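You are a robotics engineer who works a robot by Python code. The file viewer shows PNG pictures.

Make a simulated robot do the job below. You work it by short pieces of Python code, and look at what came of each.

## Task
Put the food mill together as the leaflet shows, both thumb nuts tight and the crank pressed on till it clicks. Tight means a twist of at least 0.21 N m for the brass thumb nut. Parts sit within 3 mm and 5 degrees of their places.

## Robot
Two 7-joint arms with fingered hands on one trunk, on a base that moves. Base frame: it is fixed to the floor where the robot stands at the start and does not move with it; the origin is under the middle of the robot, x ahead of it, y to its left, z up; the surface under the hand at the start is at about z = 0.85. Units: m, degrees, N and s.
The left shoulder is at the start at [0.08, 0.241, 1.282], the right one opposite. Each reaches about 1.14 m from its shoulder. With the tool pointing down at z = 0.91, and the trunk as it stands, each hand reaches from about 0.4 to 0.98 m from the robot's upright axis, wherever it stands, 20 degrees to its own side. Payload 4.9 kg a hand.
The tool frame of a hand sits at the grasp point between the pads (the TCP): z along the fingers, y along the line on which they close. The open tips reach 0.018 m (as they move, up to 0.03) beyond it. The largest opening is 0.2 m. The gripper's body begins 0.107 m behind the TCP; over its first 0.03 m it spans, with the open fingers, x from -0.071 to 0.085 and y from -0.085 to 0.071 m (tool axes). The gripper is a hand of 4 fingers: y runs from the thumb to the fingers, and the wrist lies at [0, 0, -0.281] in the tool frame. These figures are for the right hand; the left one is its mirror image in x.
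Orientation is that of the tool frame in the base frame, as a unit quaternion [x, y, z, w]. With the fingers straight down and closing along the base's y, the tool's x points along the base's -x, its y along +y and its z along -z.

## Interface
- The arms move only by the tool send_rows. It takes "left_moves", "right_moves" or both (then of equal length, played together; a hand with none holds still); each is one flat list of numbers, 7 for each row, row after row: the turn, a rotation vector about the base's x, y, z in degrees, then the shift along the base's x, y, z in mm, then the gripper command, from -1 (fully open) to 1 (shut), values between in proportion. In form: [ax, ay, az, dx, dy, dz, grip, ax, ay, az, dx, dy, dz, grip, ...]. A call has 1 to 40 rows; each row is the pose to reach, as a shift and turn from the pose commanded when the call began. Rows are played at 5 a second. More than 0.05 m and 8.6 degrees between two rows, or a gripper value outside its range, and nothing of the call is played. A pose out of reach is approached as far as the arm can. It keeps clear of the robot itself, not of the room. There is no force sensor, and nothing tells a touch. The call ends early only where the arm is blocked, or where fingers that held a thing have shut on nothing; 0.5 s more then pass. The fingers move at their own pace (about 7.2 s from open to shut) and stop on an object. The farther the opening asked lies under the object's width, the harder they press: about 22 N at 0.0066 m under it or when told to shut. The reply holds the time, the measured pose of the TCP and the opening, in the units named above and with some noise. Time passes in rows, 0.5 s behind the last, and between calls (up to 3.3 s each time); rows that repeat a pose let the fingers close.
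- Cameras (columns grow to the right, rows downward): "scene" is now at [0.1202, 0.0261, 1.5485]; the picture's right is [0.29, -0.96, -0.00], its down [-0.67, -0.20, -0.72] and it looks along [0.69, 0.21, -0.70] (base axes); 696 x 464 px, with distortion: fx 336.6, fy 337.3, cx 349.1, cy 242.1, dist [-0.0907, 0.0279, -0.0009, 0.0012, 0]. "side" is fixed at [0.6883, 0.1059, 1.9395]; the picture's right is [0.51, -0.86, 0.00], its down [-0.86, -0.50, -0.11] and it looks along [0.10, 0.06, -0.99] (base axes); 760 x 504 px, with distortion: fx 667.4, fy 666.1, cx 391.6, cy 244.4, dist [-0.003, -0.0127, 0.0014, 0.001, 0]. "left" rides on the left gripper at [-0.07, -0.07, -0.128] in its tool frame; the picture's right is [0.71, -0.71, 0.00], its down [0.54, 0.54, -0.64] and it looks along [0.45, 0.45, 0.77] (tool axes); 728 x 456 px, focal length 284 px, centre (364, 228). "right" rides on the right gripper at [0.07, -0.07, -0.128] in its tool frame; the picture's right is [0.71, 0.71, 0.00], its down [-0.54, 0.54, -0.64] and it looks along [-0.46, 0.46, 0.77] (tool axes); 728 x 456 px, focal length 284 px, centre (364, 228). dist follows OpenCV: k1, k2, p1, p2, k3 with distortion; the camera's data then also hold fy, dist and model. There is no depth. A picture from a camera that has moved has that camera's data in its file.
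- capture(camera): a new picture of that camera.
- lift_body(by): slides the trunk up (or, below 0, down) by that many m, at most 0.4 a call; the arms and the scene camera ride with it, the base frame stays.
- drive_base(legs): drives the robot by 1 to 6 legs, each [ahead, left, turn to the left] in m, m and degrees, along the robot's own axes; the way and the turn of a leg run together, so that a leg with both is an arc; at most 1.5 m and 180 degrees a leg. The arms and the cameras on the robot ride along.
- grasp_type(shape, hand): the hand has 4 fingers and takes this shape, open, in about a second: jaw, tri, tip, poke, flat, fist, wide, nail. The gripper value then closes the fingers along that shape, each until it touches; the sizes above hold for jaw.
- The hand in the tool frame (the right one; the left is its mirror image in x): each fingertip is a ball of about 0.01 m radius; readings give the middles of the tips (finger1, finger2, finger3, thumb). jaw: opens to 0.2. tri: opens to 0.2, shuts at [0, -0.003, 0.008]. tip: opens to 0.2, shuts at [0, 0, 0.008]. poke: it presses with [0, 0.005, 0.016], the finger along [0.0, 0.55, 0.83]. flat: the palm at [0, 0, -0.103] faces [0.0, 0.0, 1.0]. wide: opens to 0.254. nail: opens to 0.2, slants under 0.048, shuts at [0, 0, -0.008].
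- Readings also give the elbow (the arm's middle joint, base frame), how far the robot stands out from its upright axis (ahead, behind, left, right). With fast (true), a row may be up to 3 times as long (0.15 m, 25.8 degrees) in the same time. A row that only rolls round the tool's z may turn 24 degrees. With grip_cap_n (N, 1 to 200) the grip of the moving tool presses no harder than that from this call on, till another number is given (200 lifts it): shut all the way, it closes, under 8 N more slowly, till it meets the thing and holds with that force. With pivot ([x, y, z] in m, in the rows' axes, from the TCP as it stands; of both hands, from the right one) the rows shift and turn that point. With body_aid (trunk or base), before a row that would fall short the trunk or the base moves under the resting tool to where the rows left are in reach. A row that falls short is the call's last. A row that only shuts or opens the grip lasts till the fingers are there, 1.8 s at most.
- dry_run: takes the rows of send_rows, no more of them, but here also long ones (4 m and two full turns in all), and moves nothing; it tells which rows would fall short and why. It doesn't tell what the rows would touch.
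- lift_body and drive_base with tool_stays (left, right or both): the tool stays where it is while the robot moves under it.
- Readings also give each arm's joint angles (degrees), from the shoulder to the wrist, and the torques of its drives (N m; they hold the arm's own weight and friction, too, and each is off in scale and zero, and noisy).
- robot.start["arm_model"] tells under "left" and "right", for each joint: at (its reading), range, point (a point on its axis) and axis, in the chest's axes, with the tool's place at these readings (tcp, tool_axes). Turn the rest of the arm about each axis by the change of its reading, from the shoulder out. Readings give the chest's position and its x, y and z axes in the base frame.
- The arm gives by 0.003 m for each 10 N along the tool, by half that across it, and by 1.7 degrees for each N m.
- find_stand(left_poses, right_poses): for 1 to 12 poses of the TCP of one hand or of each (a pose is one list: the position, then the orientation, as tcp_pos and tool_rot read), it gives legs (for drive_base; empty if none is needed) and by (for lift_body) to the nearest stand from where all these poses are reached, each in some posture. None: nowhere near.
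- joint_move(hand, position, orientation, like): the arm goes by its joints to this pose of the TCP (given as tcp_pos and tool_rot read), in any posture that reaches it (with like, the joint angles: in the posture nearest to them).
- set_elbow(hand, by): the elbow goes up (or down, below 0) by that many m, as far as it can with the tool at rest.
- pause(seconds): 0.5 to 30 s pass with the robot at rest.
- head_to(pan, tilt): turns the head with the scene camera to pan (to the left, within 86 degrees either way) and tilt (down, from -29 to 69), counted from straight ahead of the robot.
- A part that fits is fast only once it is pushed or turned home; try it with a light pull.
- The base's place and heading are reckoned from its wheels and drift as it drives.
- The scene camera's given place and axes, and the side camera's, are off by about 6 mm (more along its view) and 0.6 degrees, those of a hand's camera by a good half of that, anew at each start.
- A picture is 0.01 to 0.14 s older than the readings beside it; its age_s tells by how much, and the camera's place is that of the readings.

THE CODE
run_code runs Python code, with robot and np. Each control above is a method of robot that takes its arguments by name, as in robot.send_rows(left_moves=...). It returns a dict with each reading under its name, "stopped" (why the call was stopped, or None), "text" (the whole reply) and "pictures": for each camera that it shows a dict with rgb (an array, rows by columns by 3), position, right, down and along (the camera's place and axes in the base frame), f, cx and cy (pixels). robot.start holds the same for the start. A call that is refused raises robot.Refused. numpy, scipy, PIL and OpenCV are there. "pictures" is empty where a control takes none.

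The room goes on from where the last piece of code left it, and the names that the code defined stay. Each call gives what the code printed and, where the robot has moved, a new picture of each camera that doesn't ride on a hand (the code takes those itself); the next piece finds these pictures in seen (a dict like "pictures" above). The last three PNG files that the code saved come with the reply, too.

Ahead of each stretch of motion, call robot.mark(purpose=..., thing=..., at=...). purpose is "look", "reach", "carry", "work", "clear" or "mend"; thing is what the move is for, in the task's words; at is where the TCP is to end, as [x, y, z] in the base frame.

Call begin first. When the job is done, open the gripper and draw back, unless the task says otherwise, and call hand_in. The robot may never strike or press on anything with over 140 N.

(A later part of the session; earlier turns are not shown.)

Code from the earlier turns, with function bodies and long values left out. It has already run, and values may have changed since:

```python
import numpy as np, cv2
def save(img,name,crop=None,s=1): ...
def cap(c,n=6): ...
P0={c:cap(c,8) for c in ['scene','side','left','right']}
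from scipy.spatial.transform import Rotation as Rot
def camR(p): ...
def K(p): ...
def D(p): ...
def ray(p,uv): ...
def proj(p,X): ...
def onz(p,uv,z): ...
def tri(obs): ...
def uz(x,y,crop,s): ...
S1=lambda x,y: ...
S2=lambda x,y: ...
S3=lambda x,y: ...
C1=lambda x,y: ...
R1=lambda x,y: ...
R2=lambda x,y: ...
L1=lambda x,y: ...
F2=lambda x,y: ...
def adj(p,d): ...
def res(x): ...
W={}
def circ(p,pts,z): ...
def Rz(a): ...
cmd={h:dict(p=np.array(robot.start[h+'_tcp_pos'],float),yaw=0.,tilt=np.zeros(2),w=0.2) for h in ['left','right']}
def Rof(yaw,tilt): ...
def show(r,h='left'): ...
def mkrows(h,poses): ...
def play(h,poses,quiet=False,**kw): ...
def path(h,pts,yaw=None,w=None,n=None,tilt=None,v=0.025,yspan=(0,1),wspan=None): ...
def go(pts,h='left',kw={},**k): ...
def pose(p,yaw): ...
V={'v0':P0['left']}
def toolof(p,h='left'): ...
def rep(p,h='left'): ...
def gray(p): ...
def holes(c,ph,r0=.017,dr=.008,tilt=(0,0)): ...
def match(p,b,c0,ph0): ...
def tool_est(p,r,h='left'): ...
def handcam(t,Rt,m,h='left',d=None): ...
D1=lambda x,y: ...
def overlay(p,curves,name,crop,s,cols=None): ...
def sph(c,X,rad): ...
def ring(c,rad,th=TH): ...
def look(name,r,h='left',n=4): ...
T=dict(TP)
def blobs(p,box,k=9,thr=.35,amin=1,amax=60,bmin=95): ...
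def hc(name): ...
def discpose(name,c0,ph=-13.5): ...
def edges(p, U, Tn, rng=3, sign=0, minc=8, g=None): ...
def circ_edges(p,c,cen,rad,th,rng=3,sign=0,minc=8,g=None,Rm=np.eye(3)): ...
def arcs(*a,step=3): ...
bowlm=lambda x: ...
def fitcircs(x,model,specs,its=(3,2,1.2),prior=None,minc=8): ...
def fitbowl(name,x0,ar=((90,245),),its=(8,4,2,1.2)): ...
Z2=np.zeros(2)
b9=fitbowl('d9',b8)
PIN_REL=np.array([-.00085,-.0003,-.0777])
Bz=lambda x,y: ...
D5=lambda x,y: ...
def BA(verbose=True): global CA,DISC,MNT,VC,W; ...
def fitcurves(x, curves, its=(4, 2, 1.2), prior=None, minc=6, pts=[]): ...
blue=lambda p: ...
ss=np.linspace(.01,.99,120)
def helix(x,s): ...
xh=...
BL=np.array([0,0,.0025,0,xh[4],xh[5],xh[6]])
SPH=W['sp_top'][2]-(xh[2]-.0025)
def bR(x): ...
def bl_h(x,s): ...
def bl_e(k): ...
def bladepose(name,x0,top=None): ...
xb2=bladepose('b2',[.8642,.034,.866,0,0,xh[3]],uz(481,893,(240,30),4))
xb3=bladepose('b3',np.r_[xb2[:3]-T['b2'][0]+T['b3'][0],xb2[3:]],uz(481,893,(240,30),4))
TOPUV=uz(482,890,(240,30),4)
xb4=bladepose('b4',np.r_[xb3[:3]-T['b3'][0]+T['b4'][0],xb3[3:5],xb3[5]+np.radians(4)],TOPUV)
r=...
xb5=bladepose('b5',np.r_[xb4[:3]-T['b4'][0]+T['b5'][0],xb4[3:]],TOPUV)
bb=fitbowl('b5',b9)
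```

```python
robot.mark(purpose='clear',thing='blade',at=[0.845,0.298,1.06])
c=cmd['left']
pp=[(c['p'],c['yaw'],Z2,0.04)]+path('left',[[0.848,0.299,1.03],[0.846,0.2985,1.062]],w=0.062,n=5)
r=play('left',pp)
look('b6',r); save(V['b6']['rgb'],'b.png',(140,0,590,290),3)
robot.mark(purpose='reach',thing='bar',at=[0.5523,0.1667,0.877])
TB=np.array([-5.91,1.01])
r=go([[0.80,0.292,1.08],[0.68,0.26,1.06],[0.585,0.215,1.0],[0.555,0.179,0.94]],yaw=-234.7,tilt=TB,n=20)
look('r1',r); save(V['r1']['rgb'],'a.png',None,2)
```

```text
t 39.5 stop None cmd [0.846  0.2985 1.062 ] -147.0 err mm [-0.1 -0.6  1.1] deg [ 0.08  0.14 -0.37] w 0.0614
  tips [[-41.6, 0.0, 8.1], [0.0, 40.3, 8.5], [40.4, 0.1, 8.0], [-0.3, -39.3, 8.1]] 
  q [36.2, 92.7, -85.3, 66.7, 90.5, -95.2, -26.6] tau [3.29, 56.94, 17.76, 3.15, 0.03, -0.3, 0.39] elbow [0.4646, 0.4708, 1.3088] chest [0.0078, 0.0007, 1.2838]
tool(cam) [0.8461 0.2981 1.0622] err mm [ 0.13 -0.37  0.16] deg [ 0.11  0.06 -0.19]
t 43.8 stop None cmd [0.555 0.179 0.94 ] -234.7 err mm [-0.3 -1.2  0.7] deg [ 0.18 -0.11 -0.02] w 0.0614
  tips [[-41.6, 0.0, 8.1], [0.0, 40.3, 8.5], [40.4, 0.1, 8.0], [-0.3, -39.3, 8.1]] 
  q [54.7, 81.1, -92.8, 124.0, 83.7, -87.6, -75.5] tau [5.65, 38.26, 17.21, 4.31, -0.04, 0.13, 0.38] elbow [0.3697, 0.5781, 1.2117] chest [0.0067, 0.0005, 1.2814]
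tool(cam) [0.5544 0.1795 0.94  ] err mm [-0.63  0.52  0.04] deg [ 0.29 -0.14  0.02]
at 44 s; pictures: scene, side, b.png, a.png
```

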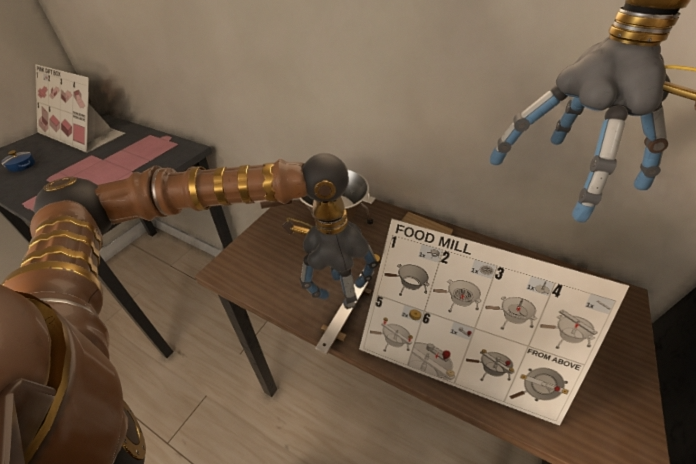

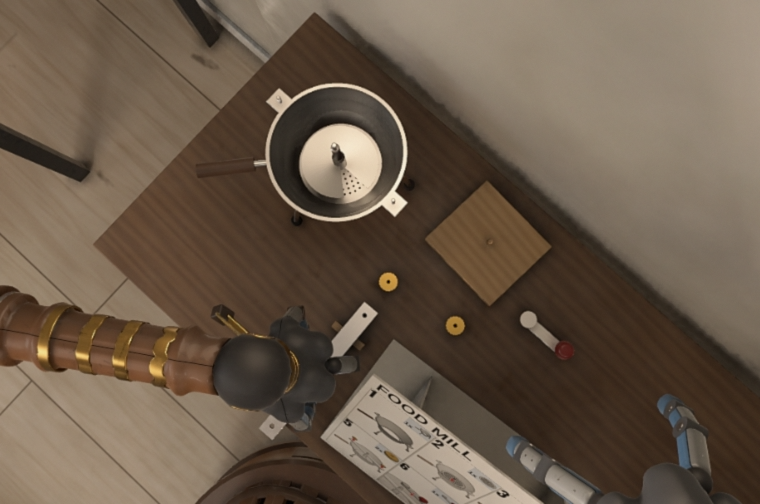

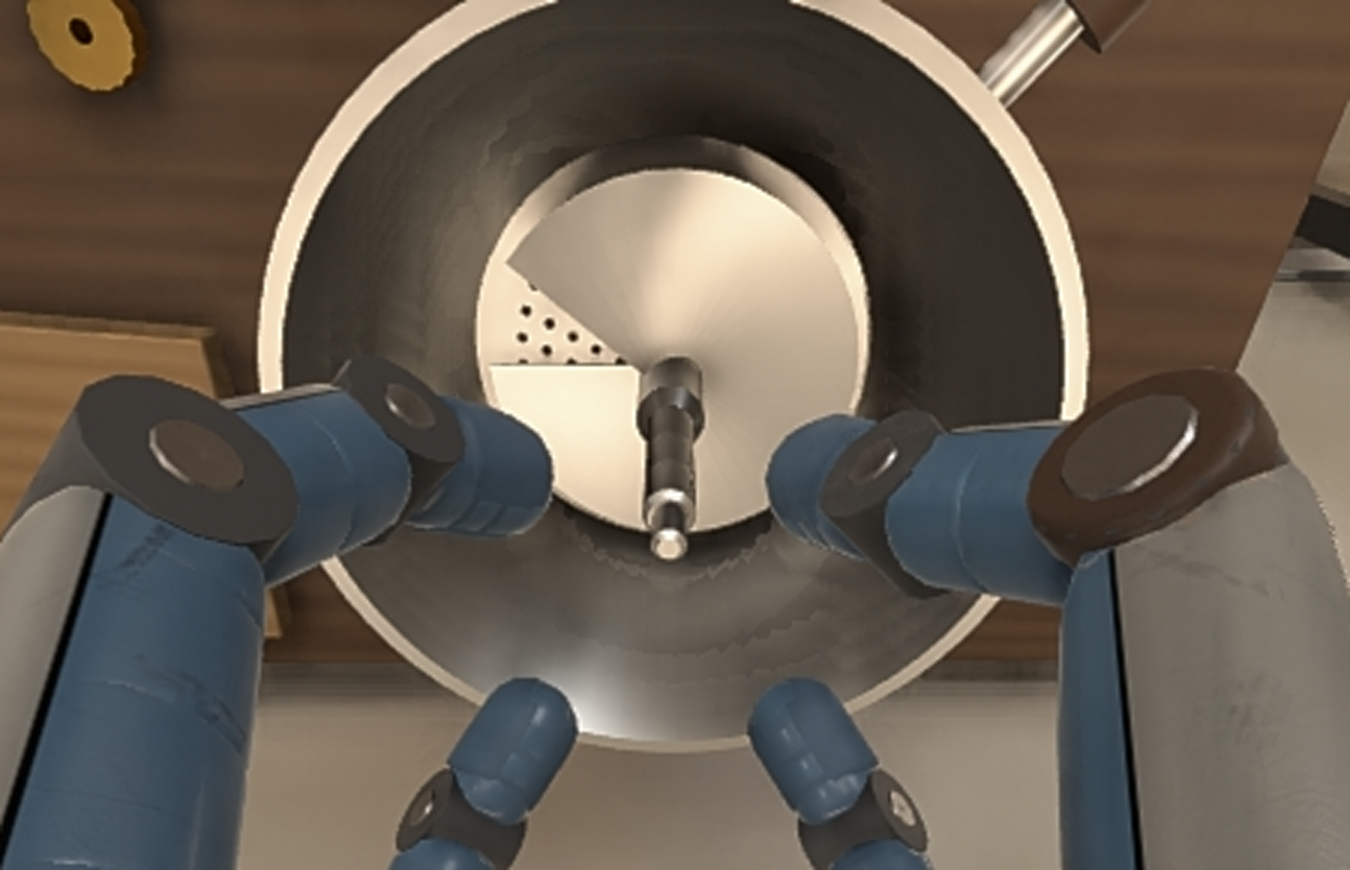

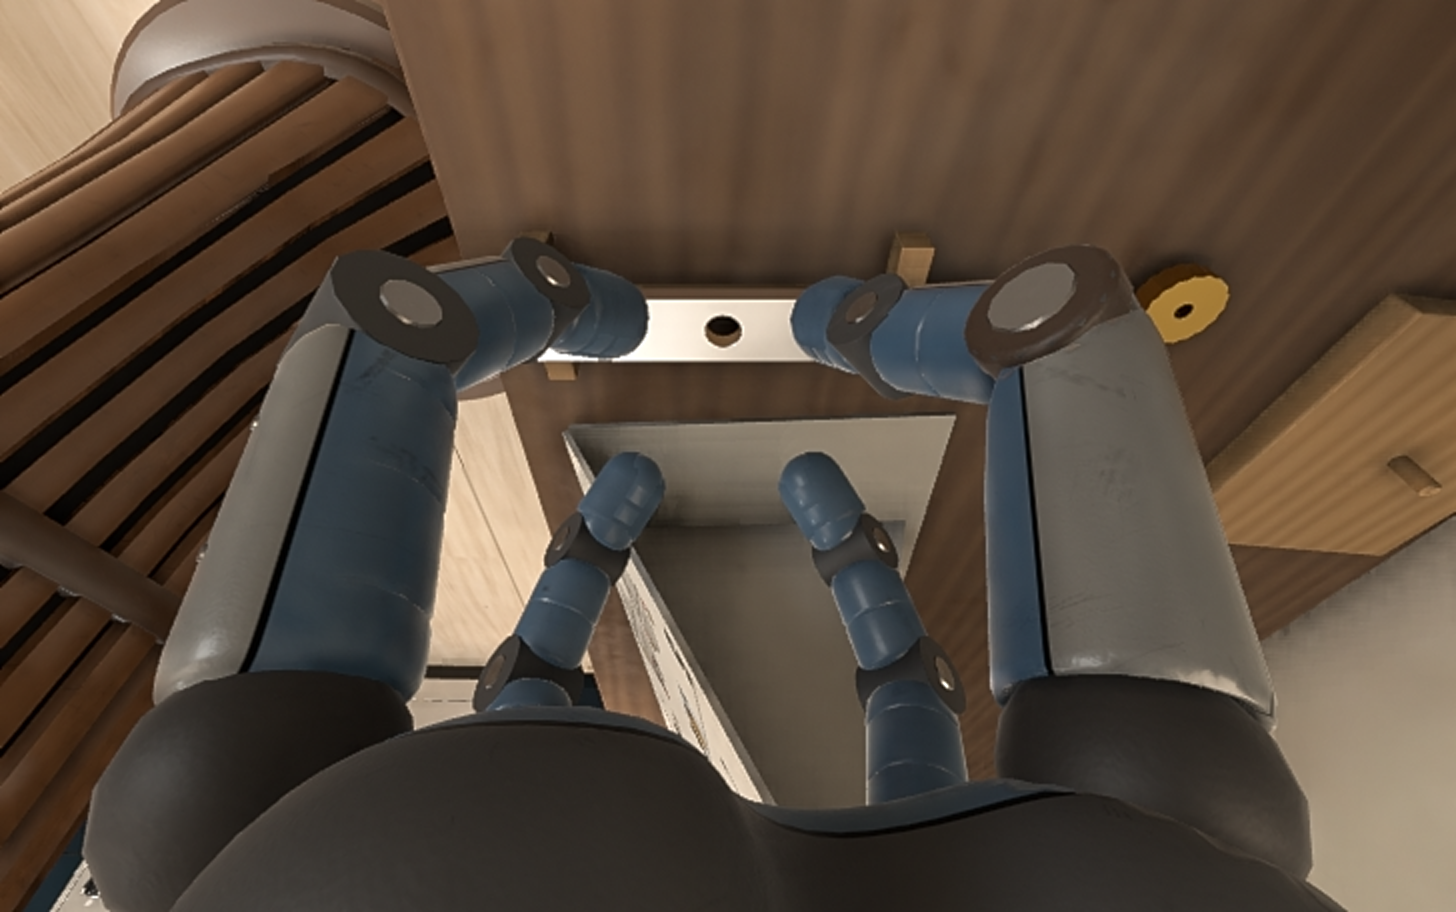

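```python
c1=hc('r1')
xm,_=fitcircs(np.array([.5522,.1659,.873,.007]),lambda x:[(x[:3],x[3])],[(V['r1'],c1,0,arcs((0,360),step=10),-1),(V['d2'],VC['d2'],0,arcs((0,360),step=10),-1),(P0['side'],VC['side'],0,arcs((0,360),step=15),-1)]);print('mid hole',xm)
xf,_=fitcircs(np.r_[W['barF'],.0035],lambda x:[(x[:3],x[3])],[(V['d1'],VC['d1'],0,arcs((0,360),step=15),-1),(P0['side'],VC['side'],0,arcs((0,360),step=30),-1)],its=(2,1));print('end hole',xf)
ub=np.array([np.cos(np.radians(-9.66)),np.sin(np.radians(-9.66)),0]);vb=np.array([-ub[1],ub[0],0])
ln=lambda v,z:xm[:3]+np.outer(np.linspace(-.13,.13,66),ub)+v*vb+[0,0,z]
overlay(V['r1'],[proj(c1,ln(.014,0)),proj(c1,ln(.014,-.008)),proj(c1,ln(-.014,0)),proj(c1,np.linspace(W['leafBL'],W['leafTL'],60))],'a.png',(260,105,490,410),4)
overlay(V['d2'],[proj(VC['d2'],ln(.014,0)),proj(VC['d2'],ln(.014,-.008)),proj(VC['d2'],ln(-.014,0))],'b.png',(10,10,190,210),5)
def fixed(c,n=4):
    p=cap(c,n); q=dict(VC[c]); q['rgb']=p['rgb']; q['given']=p['position']; return q
sd=fixed('side'); t,Rt=T['r1']
overlay(sd,[proj(sd,t+ring([0,0,-.115],.07)@Rt.T)],'c.png',(220,290,400,450),5)
```

```text
n 96 med 0.18
mid hole [0.5523 0.1661 0.8729 0.007 ]
n 36 med 0.147
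end hole [0.6628 0.1472 0.8729 0.0037]
at 44 s; pictures: a.png, b.png, c.png
```

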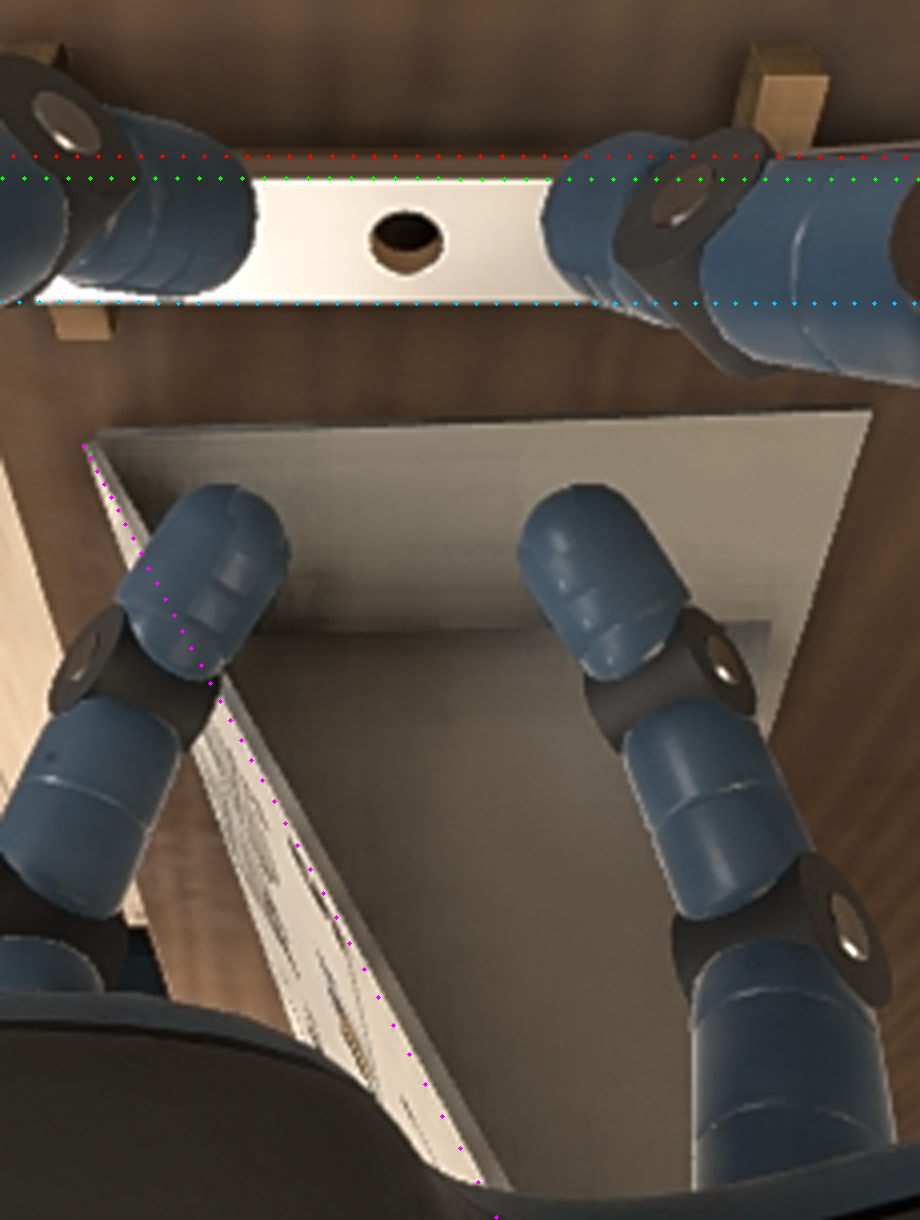

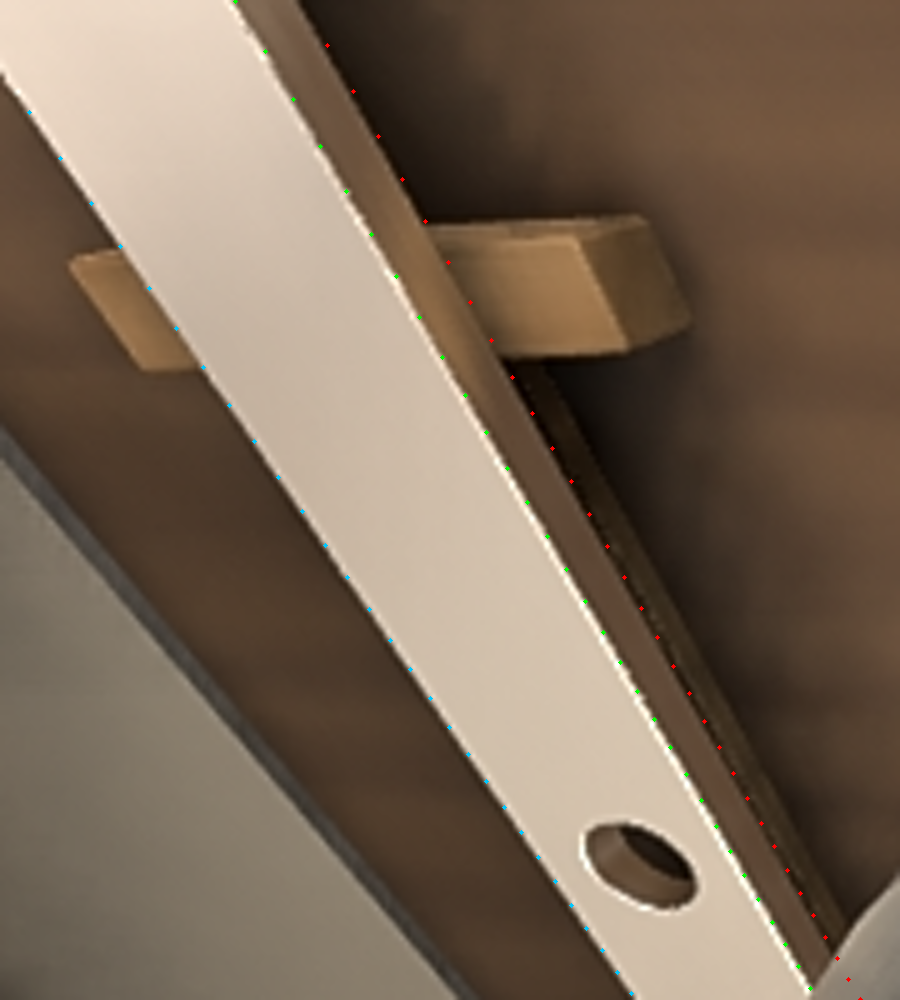

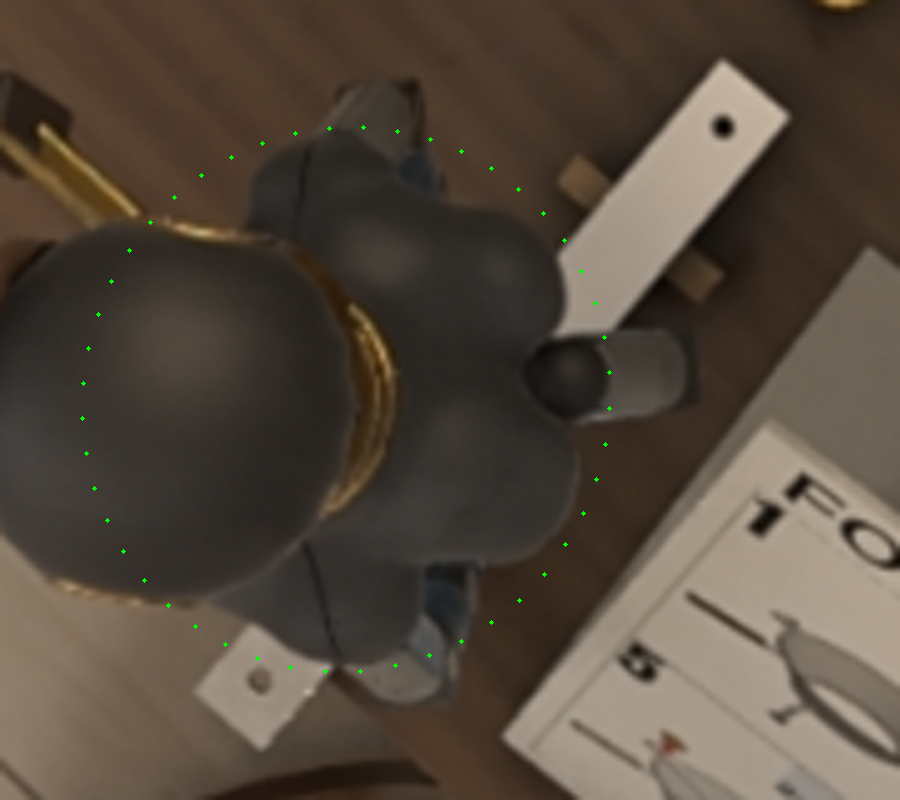

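```python
for uv in [(545,365),(845,915)]: print('rail v',(onz(VC['d2'],uz(*uv,(10,10),5),.851)-xm[:3])@vb)
r=go([[0.5531,0.1705,0.905],[0.5525,0.1672,0.8768]],n=6)
look('r2',r); save(V['r2']['rgb'],'b.png',(110,100,620,300),3)
xm2,_=fitcircs(xm[:3],lambda x:[(x[:3],.007)],[(V['r2'],hc('r2'),0,arcs((0,360),step=10),-1)],prior=lambda x:np.array([(x[2]-.8729)*1e4]));print(xm2)
if abs(r['left_joint torques'][1]-38.3)<3 and np.linalg.norm(xm2-xm[:3])<.002:
    c=cmd['left']; r=play('left',[(c['p'],c['yaw'],TB,0.038)]*2)
    look('r3',r); save(V['r3']['rgb'],'a.png',(110,100,620,300),3)
```

```text
rail v 0.00749562730203879
rail v 0.007799660549457846
t 45.2 stop None cmd [0.5525 0.1672 0.8768] -234.7 err mm [ 0.1 -1.3  0.6] deg [ 0.18 -0.11  0.09] w 0.0614
  tips [[-41.6, 0.0, 8.1], [0.0, 40.3, 8.5], [40.4, 0.1, 8.0], [-0.3, -39.3, 8.1]] 
  q [53.7, 77.1, -99.1, 122.2, 76.9, -84.2, -75.2] tau [4.16, 38.9, 16.37, 6.2, -0.07, -0.06, 0.46] elbow [0.3693, 0.5681, 1.1752] chest [0.0066, 0.0006, 1.2817]
tool(cam) [0.5527 0.1665 0.8781] err mm [ 0.17 -0.74  1.29] deg [ 0.07 -0.04  0.07]
n 37 med 0.092
[0.5527 0.1658 0.8729]
t 46.7 stop None cmd [0.5525 0.1672 0.8768] -234.7 err mm [ 0.3 -0.8  2.8] deg [-0.03 -0.25  0.25] w 0.0449
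  tips [[-18.5, -5.8, 0.0], [7.5, 23.3, 3.5], [21.6, 7.5, 4.1], [-0.6, -24.3, 4.5]] 
  q [53.8, 77.1, -98.8, 122.2, 77.1, -84.2, -75.2] tau [4.02, 34.84, 12.14, 4.88, 0.18, -0.36, 0.3] elbow [0.3696, 0.5668, 1.1763] chest [0.0054, -0.0008, 1.281]
tool(cam) [0.5528 0.1666 0.8806] err mm [ 0.32 -0.63  3.75] deg [-0.13 -0.14  0.3 ]
at 47 s; pictures: scene, side, b.png, a.png
```

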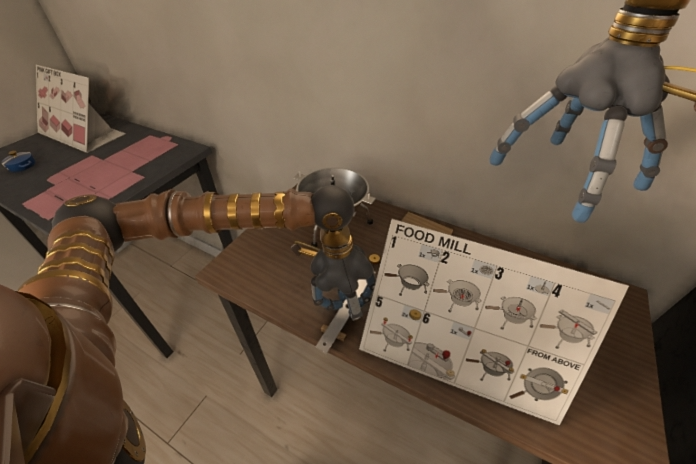

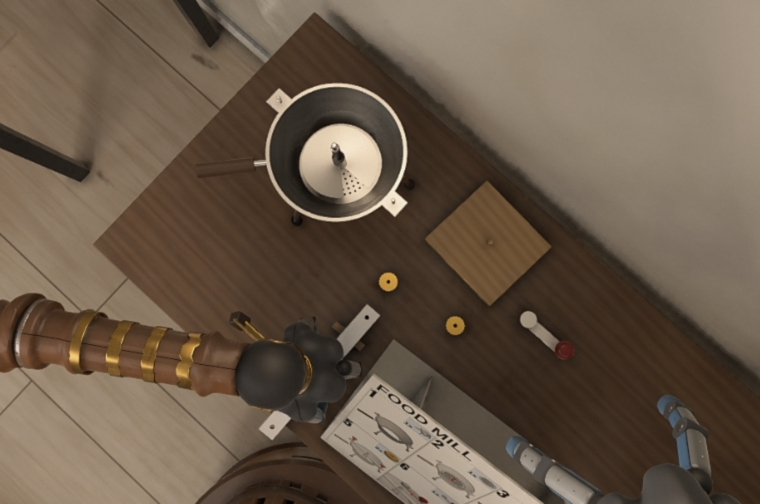

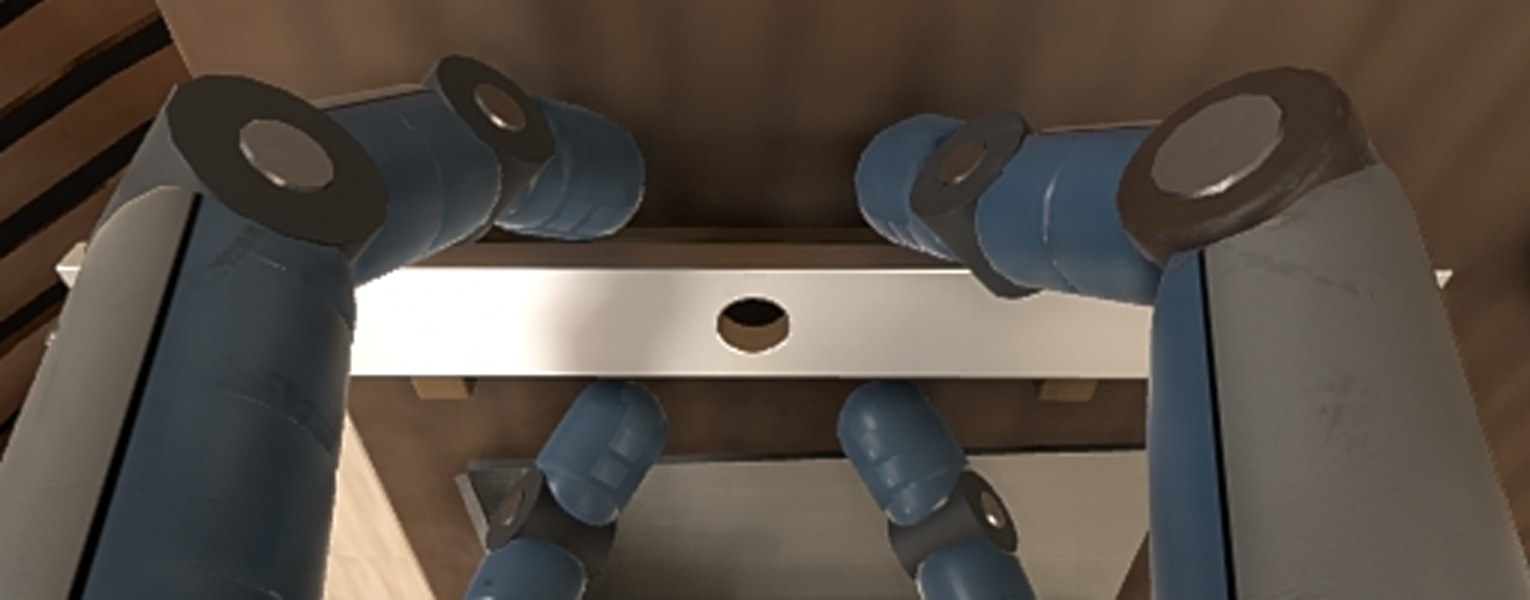

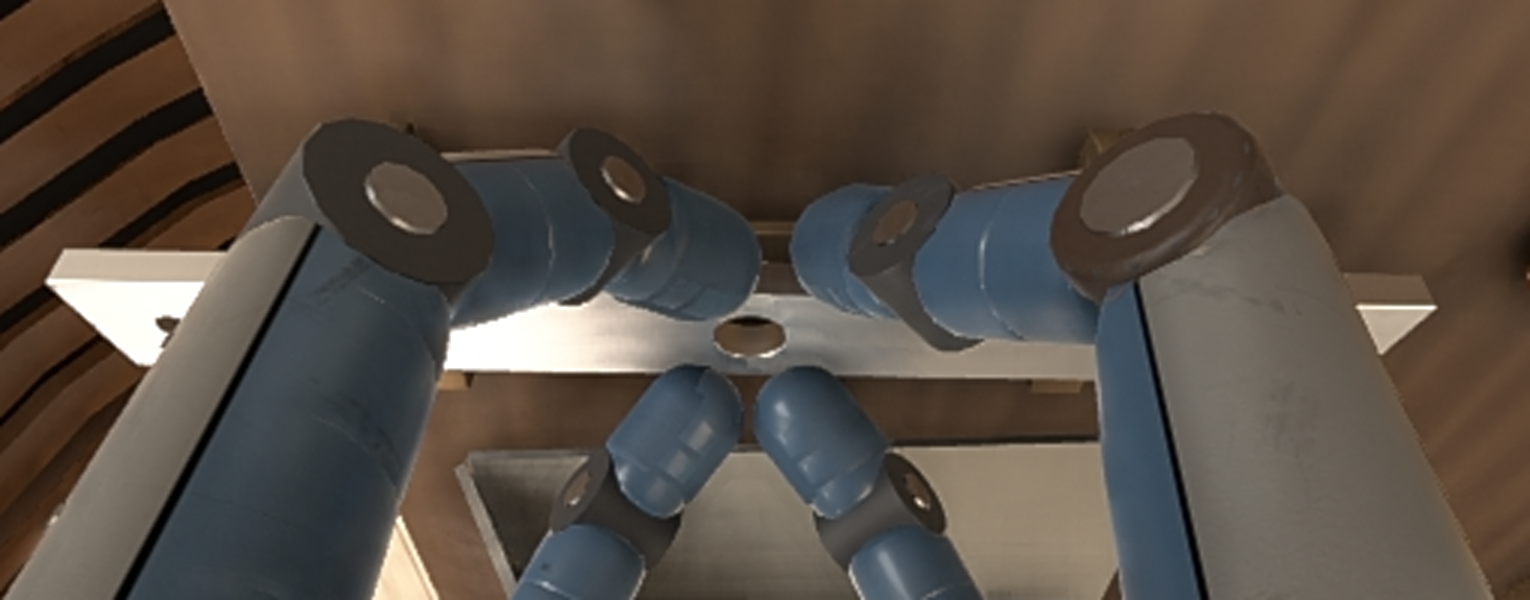

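```python
robot.mark(purpose='mend',thing='bar',at=[0.5535,0.173,0.876])
c=cmd['left']; r=play('left',[(c['p'],c['yaw'],TB,0.062)])
look('r4',r); save(V['r4']['rgb'],'a.png',(110,100,620,300),3)
def barR(x): return Rot.from_rotvec([0,0,x[5]])*Rot.from_rotvec([x[3],x[4],0])
def bline(v,z=0): return lambda x,s: barR(x).apply(np.c_[s,0*s+v,0*s+z])+x[:3]
def bend(u): return lambda x,s: barR(x).apply(np.c_[0*s+u,s,0*s])+x[:3]
def bhole(u,rad): return lambda x,s: barR(x).apply(ring([u,0,0],rad,s))+x[:3]
BH=.1123;BLEN=.129
def side_curves(sd,ends=(-1,1),u0=.09):
    cv=[];g=blue(sd)
    for e in ends:
        s_=np.sort(e*np.linspace(u0,.125,12))
        cv+=[(sd,sd,bline(.014),s_,-1,g),(sd,sd,bline(-.014),s_,1,g),(sd,sd,bhole(e*BH,.0037),arcs((0,360),step=30),-1,g)]
    return cv
sd=fixed('side')
xr=fitcurves(np.r_[xm[:3],0,0,np.radians(-9.66)],side_curves(sd,u0=.1),prior=lambda x:np.r_[(x[2]-.8729)*1e4,x[3:5]*1e3]);print(xr[:3],np.degrees(xr[3:]),'v',(xr[:3]-xm[:3])@vb)
print('leaflet change',np.abs(gray(sd)-gray(P0['side']))[400:500,370:480].mean())
```

```text
t 48.9 stop None cmd [0.5525 0.1672 0.8768] -234.7 err mm [ 0.5 -0.7 -0.1] deg [ 0.03 -0.15  0.24] w 0.0624
  tips [[-40.0, 0.0, 7.4], [0.6, 40.9, 8.6], [41.5, 1.0, 8.1], [0.5, -40.7, 7.6]] 
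  q [53.9, 77.0, -99.1, 122.1, 76.9, -84.1, -75.4] tau [4.12, 37.79, 16.81, 5.64, -0.02, 0.04, 0.43] elbow [0.3694, 0.5672, 1.172] chest [0.0062, 0.0006, 1.2816]
tool(cam) [0.5534 0.1673 0.8766] err mm [ 0.95  0.08 -0.24] deg [ 0.09 -0.    0.15]
n [12, 12, 12, 12, 12, 12] med 0.159
[0.5521 0.1643 0.8729] [  0.      -0.0003 -10.944 ] v -0.0018474868604976644
leaflet change 1.7306363636363635
at 49 s; pictures: scene, side, a.png
```

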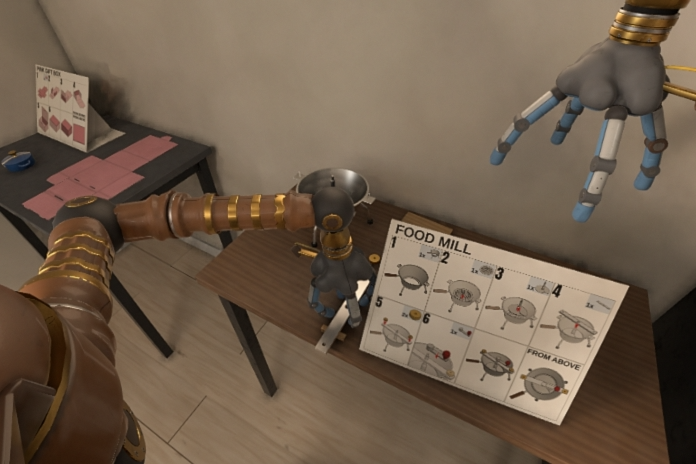

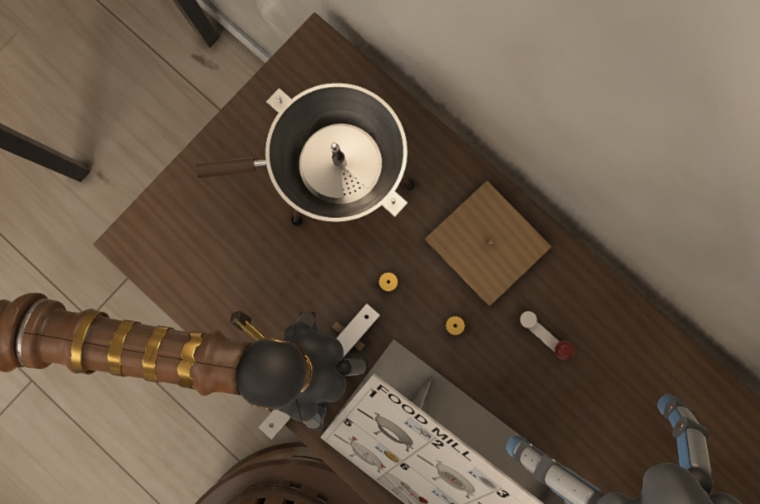

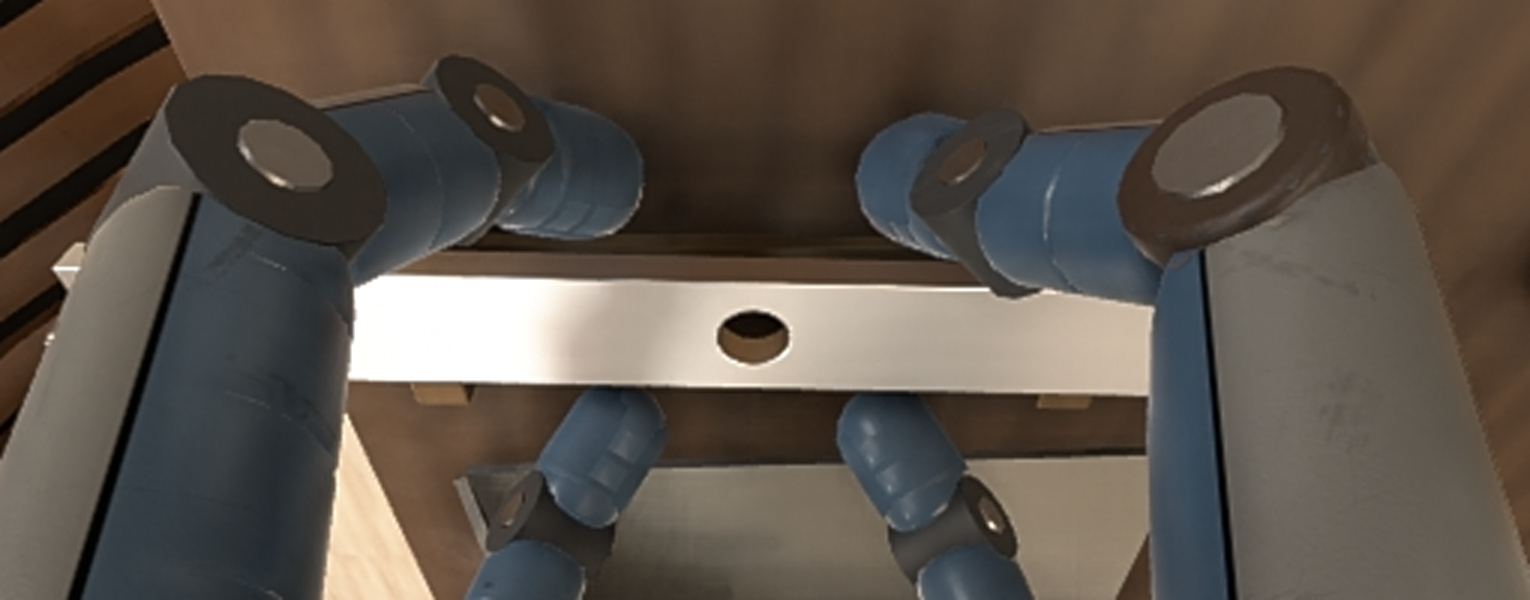

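```python
TB2=TB/4
r=go([[0.5533,0.1737,0.8757]],tilt=TB2,w=0.054,n=5,kw=dict(grip_cap_n=10))
look('r5',r); save(V['r5']['rgb'],'b.png',(110,100,620,300),3)
sd=fixed('side')
xr=fitcurves(np.r_[xm[:3]+.005*vb,0,0,np.radians(-9.8)],side_curves(sd,u0=.1),prior=lambda x:np.r_[(x[2]-.8729)*1e4,x[3:5]*1e3]);print(xr[:3],np.degrees(xr[3:]),'v',(xr[:3]-xm[:3])@vb)
print('leaflet change',np.abs(gray(sd)-gray(P0['side']))[400:500,370:480].mean())
```

```text
t 50.2 stop None cmd [0.5533 0.1737 0.8757] -234.7 err mm [ 1.1 -1.1 -0.1] deg [-0.26 -0.13  0.03] w 0.0543
  tips [[-36.3, 0.1, 8.2], [-0.5, 37.4, 8.6], [36.6, 0.0, 9.1], [-0.4, -36.2, 8.5]] 
  q [51.9, 78.4, -100.0, 122.3, 75.3, -86.4, -73.0] tau [5.49, 39.7, 16.56, 5.02, -0.25, -0.39, 0.4] elbow [0.3811, 0.5603, 1.1842] chest [0.0063, 0.0006, 1.2816]
tool(cam) [0.5541 0.174  0.8762] err mm [0.78 0.31 0.46] deg [-0.19 -0.01  0.06]
n [10, 12, 12, 12, 12, 12] med 0.185
[0.5531 0.1706 0.8729] [ 0.0001 -0.0001 -9.4256] v 0.0045545824476688115
leaflet change 1.7196060606060608
at 50 s; pictures: scene, side, b.png
```

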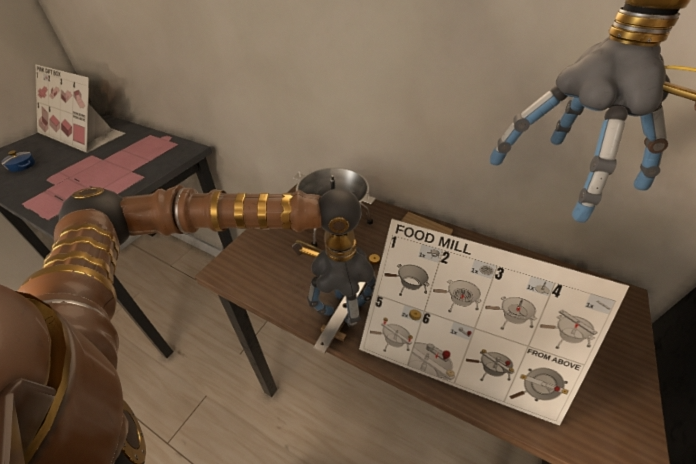

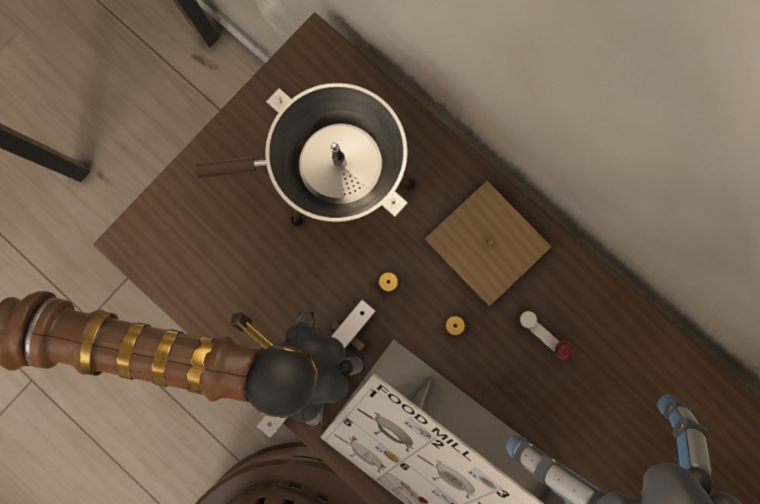

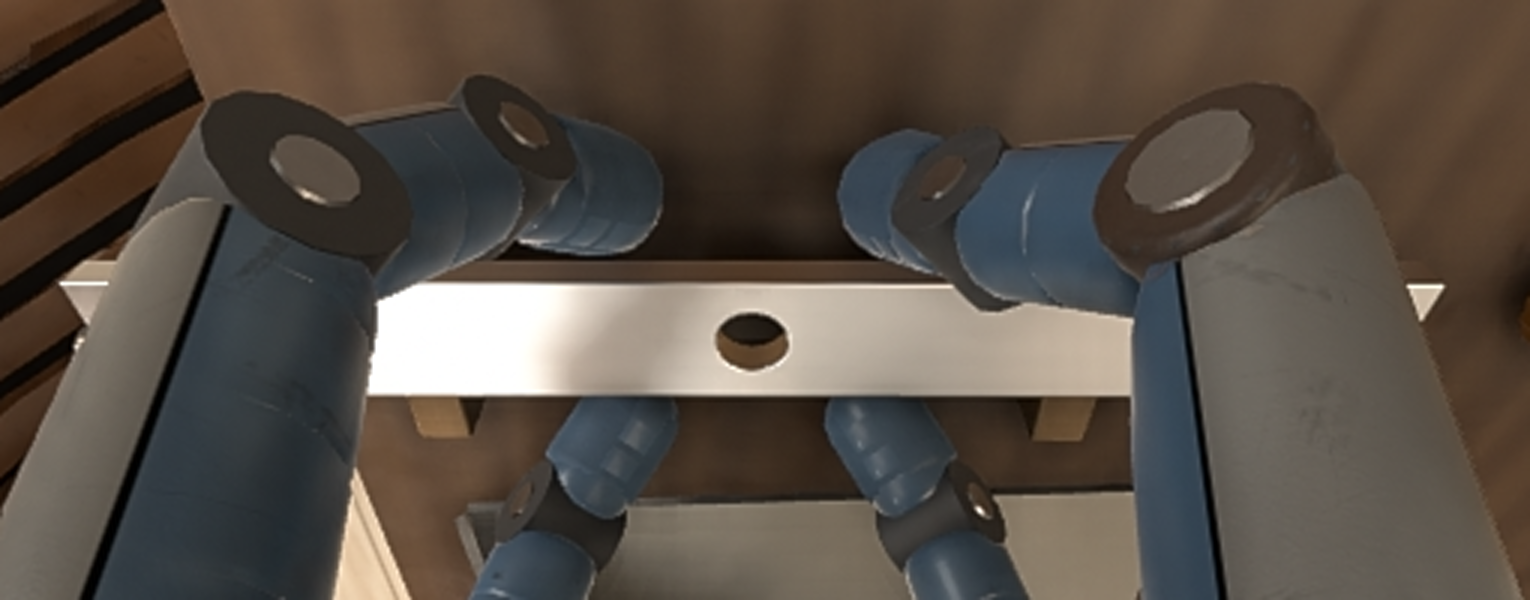

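```python
c=cmd['left']; r=play('left',[(c['p'],c['yaw'],TB2,0.040)]*2,grip_cap_n=9)
look('r6',r); save(V['r6']['rgb'],'a.png',(110,100,620,300),3)
```

```text
t 51.6 stop None cmd [0.5533 0.1737 0.8757] -234.7 err mm [ 0.9 -0.8 -1.2] deg [-0.26 -0.13  0.03] w 0.0465
  tips [[-29.2, -1.9, 7.0], [1.2, 29.4, 6.1], [29.2, 1.6, 5.4], [-0.4, -29.8, 6.3]] 
  q [51.9, 78.4, -100.1, 122.2, 75.2, -86.3, -72.9] tau [3.85, 38.73, 17.76, 5.86, 0.01, -0.2, 0.24] elbow [0.3822, 0.5578, 1.1846] chest [0.0064, 0.0006, 1.2816]
tool(cam) [0.5553 0.1727 0.8754] err mm [ 2.03 -0.98 -0.26] deg [-0.08 -0.11  0.19]
at 52 s; pictures: scene, side, a.png
```

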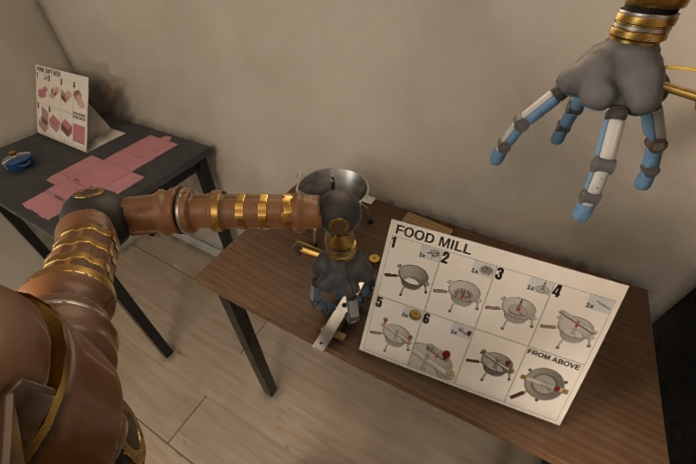

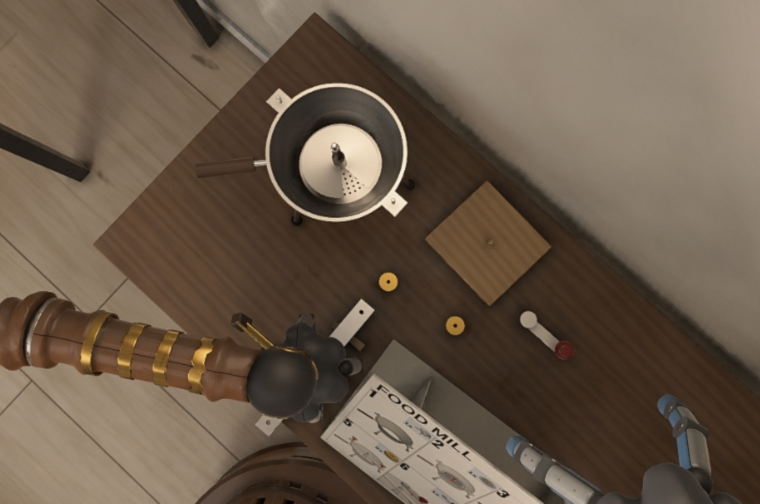

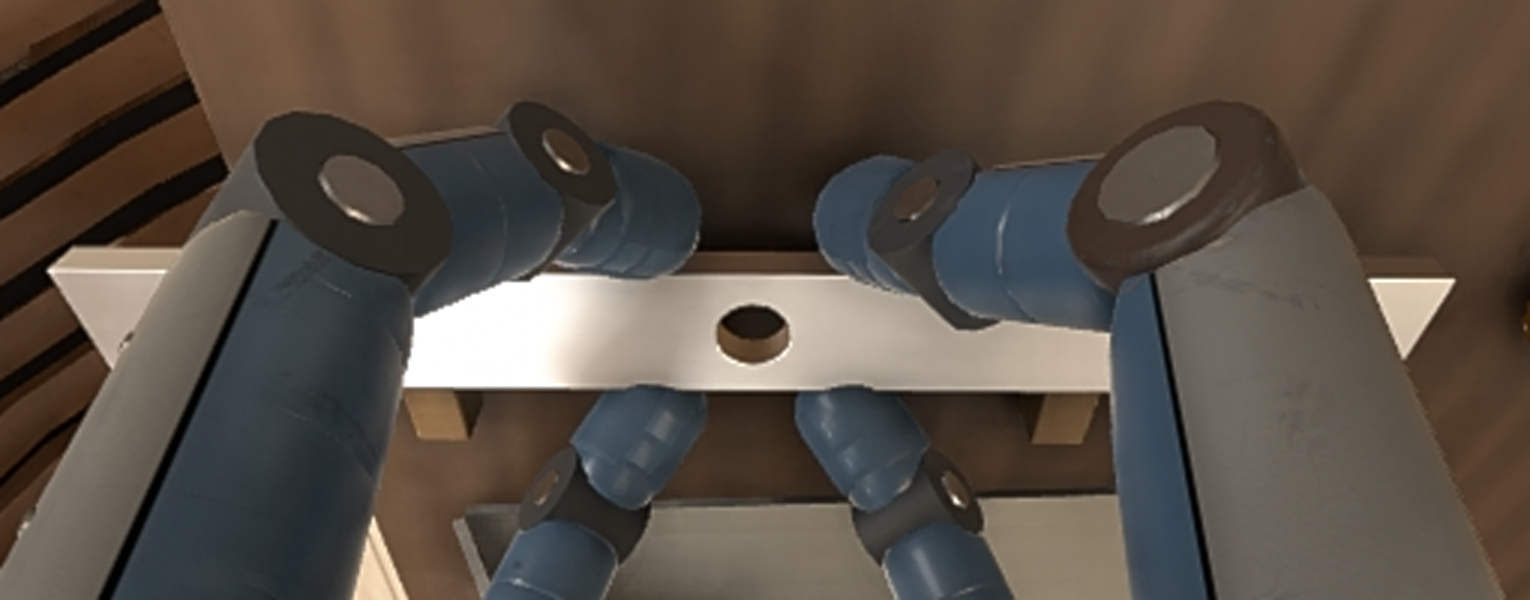

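```python
def barcurves(p,c):
    g=blue(p)
    return [(p,c,bline(.014),np.r_[np.linspace(-.126,-.113,8),np.linspace(-.005,.012,8),np.linspace(.116,.126,8)],-1,g),
            (p,c,bline(-.014),np.r_[np.linspace(-.065,-.035,10),np.linspace(-.008,.008,6),np.linspace(.035,.065,10)],1,g),
            (p,c,bhole(0,.007),arcs((0,360),step=15),-1,g),
            (p,c,bend(BLEN),np.linspace(-.002,.012,8),0,g),(p,c,bend(-BLEN),np.linspace(-.004,.012,8),0,g)]
def barpose(name,x0,its=(3,2,1.2),skip=()):
    cv=[c for i,c in enumerate(barcurves(V[name],hc(name))) if i not in skip]
    x=fitcurves(np.array(x0,float),cv,its=its,minc=4)
    print('bar',x[:3],'rel',np.round((x[:3]-T[name][0])*1e3,1),'roll,pitch,yaw',np.round(np.degrees(x[3:]),2));return x
def barmove(x,a,b):
    dR=T[b][1]@T[a][1].T;Rn=Rot.from_matrix(dR)*barR(x);u=Rn.apply([1,0,0]);yaw=np.arctan2(u[1],u[0]);t=(Rot.from_rotvec([0,0,-yaw])*Rn).as_rotvec()
    return np.r_[T[b][0]+dR@(x[:3]-T[a][0]),t[:2],yaw]
print(np.linalg.norm(W['barc1']-W['barc3']),np.linalg.norm(W['barF']-W['barN']),np.linalg.norm((W['studL']-W['studR'])[:2]),np.degrees(np.arctan2(*(W['studL']-W['studR'])[1::-1])))
x5=barpose('r5',xr); x6=barpose('r6',xr+np.r_[0,.002,.001,0,0,0])
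robot.mark(purpose='carry',thing='bar',at=[0.849,0.299,0.995])
r=go([[0.5545,0.180,0.895],[0.558,0.197,0.92]],n=5)
look('r7',r); save(V['r7']['rgb'],'a.png',(110,100,620,300),3); x7=barpose('r7',barmove(x6,'r6','r7'))
```

```text
0.2574684411321668 0.224606086219307 0.22341372071162133 78.09864673019301
n [16, 26, 24, 5, 5] med 0.077
bar [0.5535 0.17   0.8721] rel [-0.7 -3.3 -3.8] roll,pitch,yaw [-1.19 -0.06 -9.64]
n [23, 26, 24, 8, 8] med 0.138
bar [0.5548 0.1725 0.8727] rel [-0.  -0.3 -2.3] roll,pitch,yaw [ -1.04   0.09 -10.07]
t 53.1 stop None cmd [0.558 0.197 0.92 ] -234.7 err mm [ 0.1 -1.2 -0.6] deg [-0.26 -0.12  0.19] w 0.0468
  tips [[-28.8, -2.0, 5.9], [2.0, 28.4, 5.6], [28.5, 1.2, 7.2], [0.2, -31.4, 6.8]] 
  q [54.4, 81.9, -96.0, 123.4, 80.4, -88.0, -75.1] tau [4.37, 37.7, 17.22, 4.53, -0.11, -0.21, 0.25] elbow [0.3677, 0.5779, 1.2151] chest [0.0063, 0.0007, 1.2811]
tool(cam) [0.5593 0.1964 0.9201] err mm [ 1.35 -0.57  0.09] deg [-0.16 -0.12  0.19]
n [24, 26, 24, 8, 8] med 0.093
bar [0.5591 0.1956 0.9169] rel [ 0.3 -0.5 -2.8] roll,pitch,yaw [-1.51  0.19 -9.24]
at 53 s; pictures: scene, side, a.png
```

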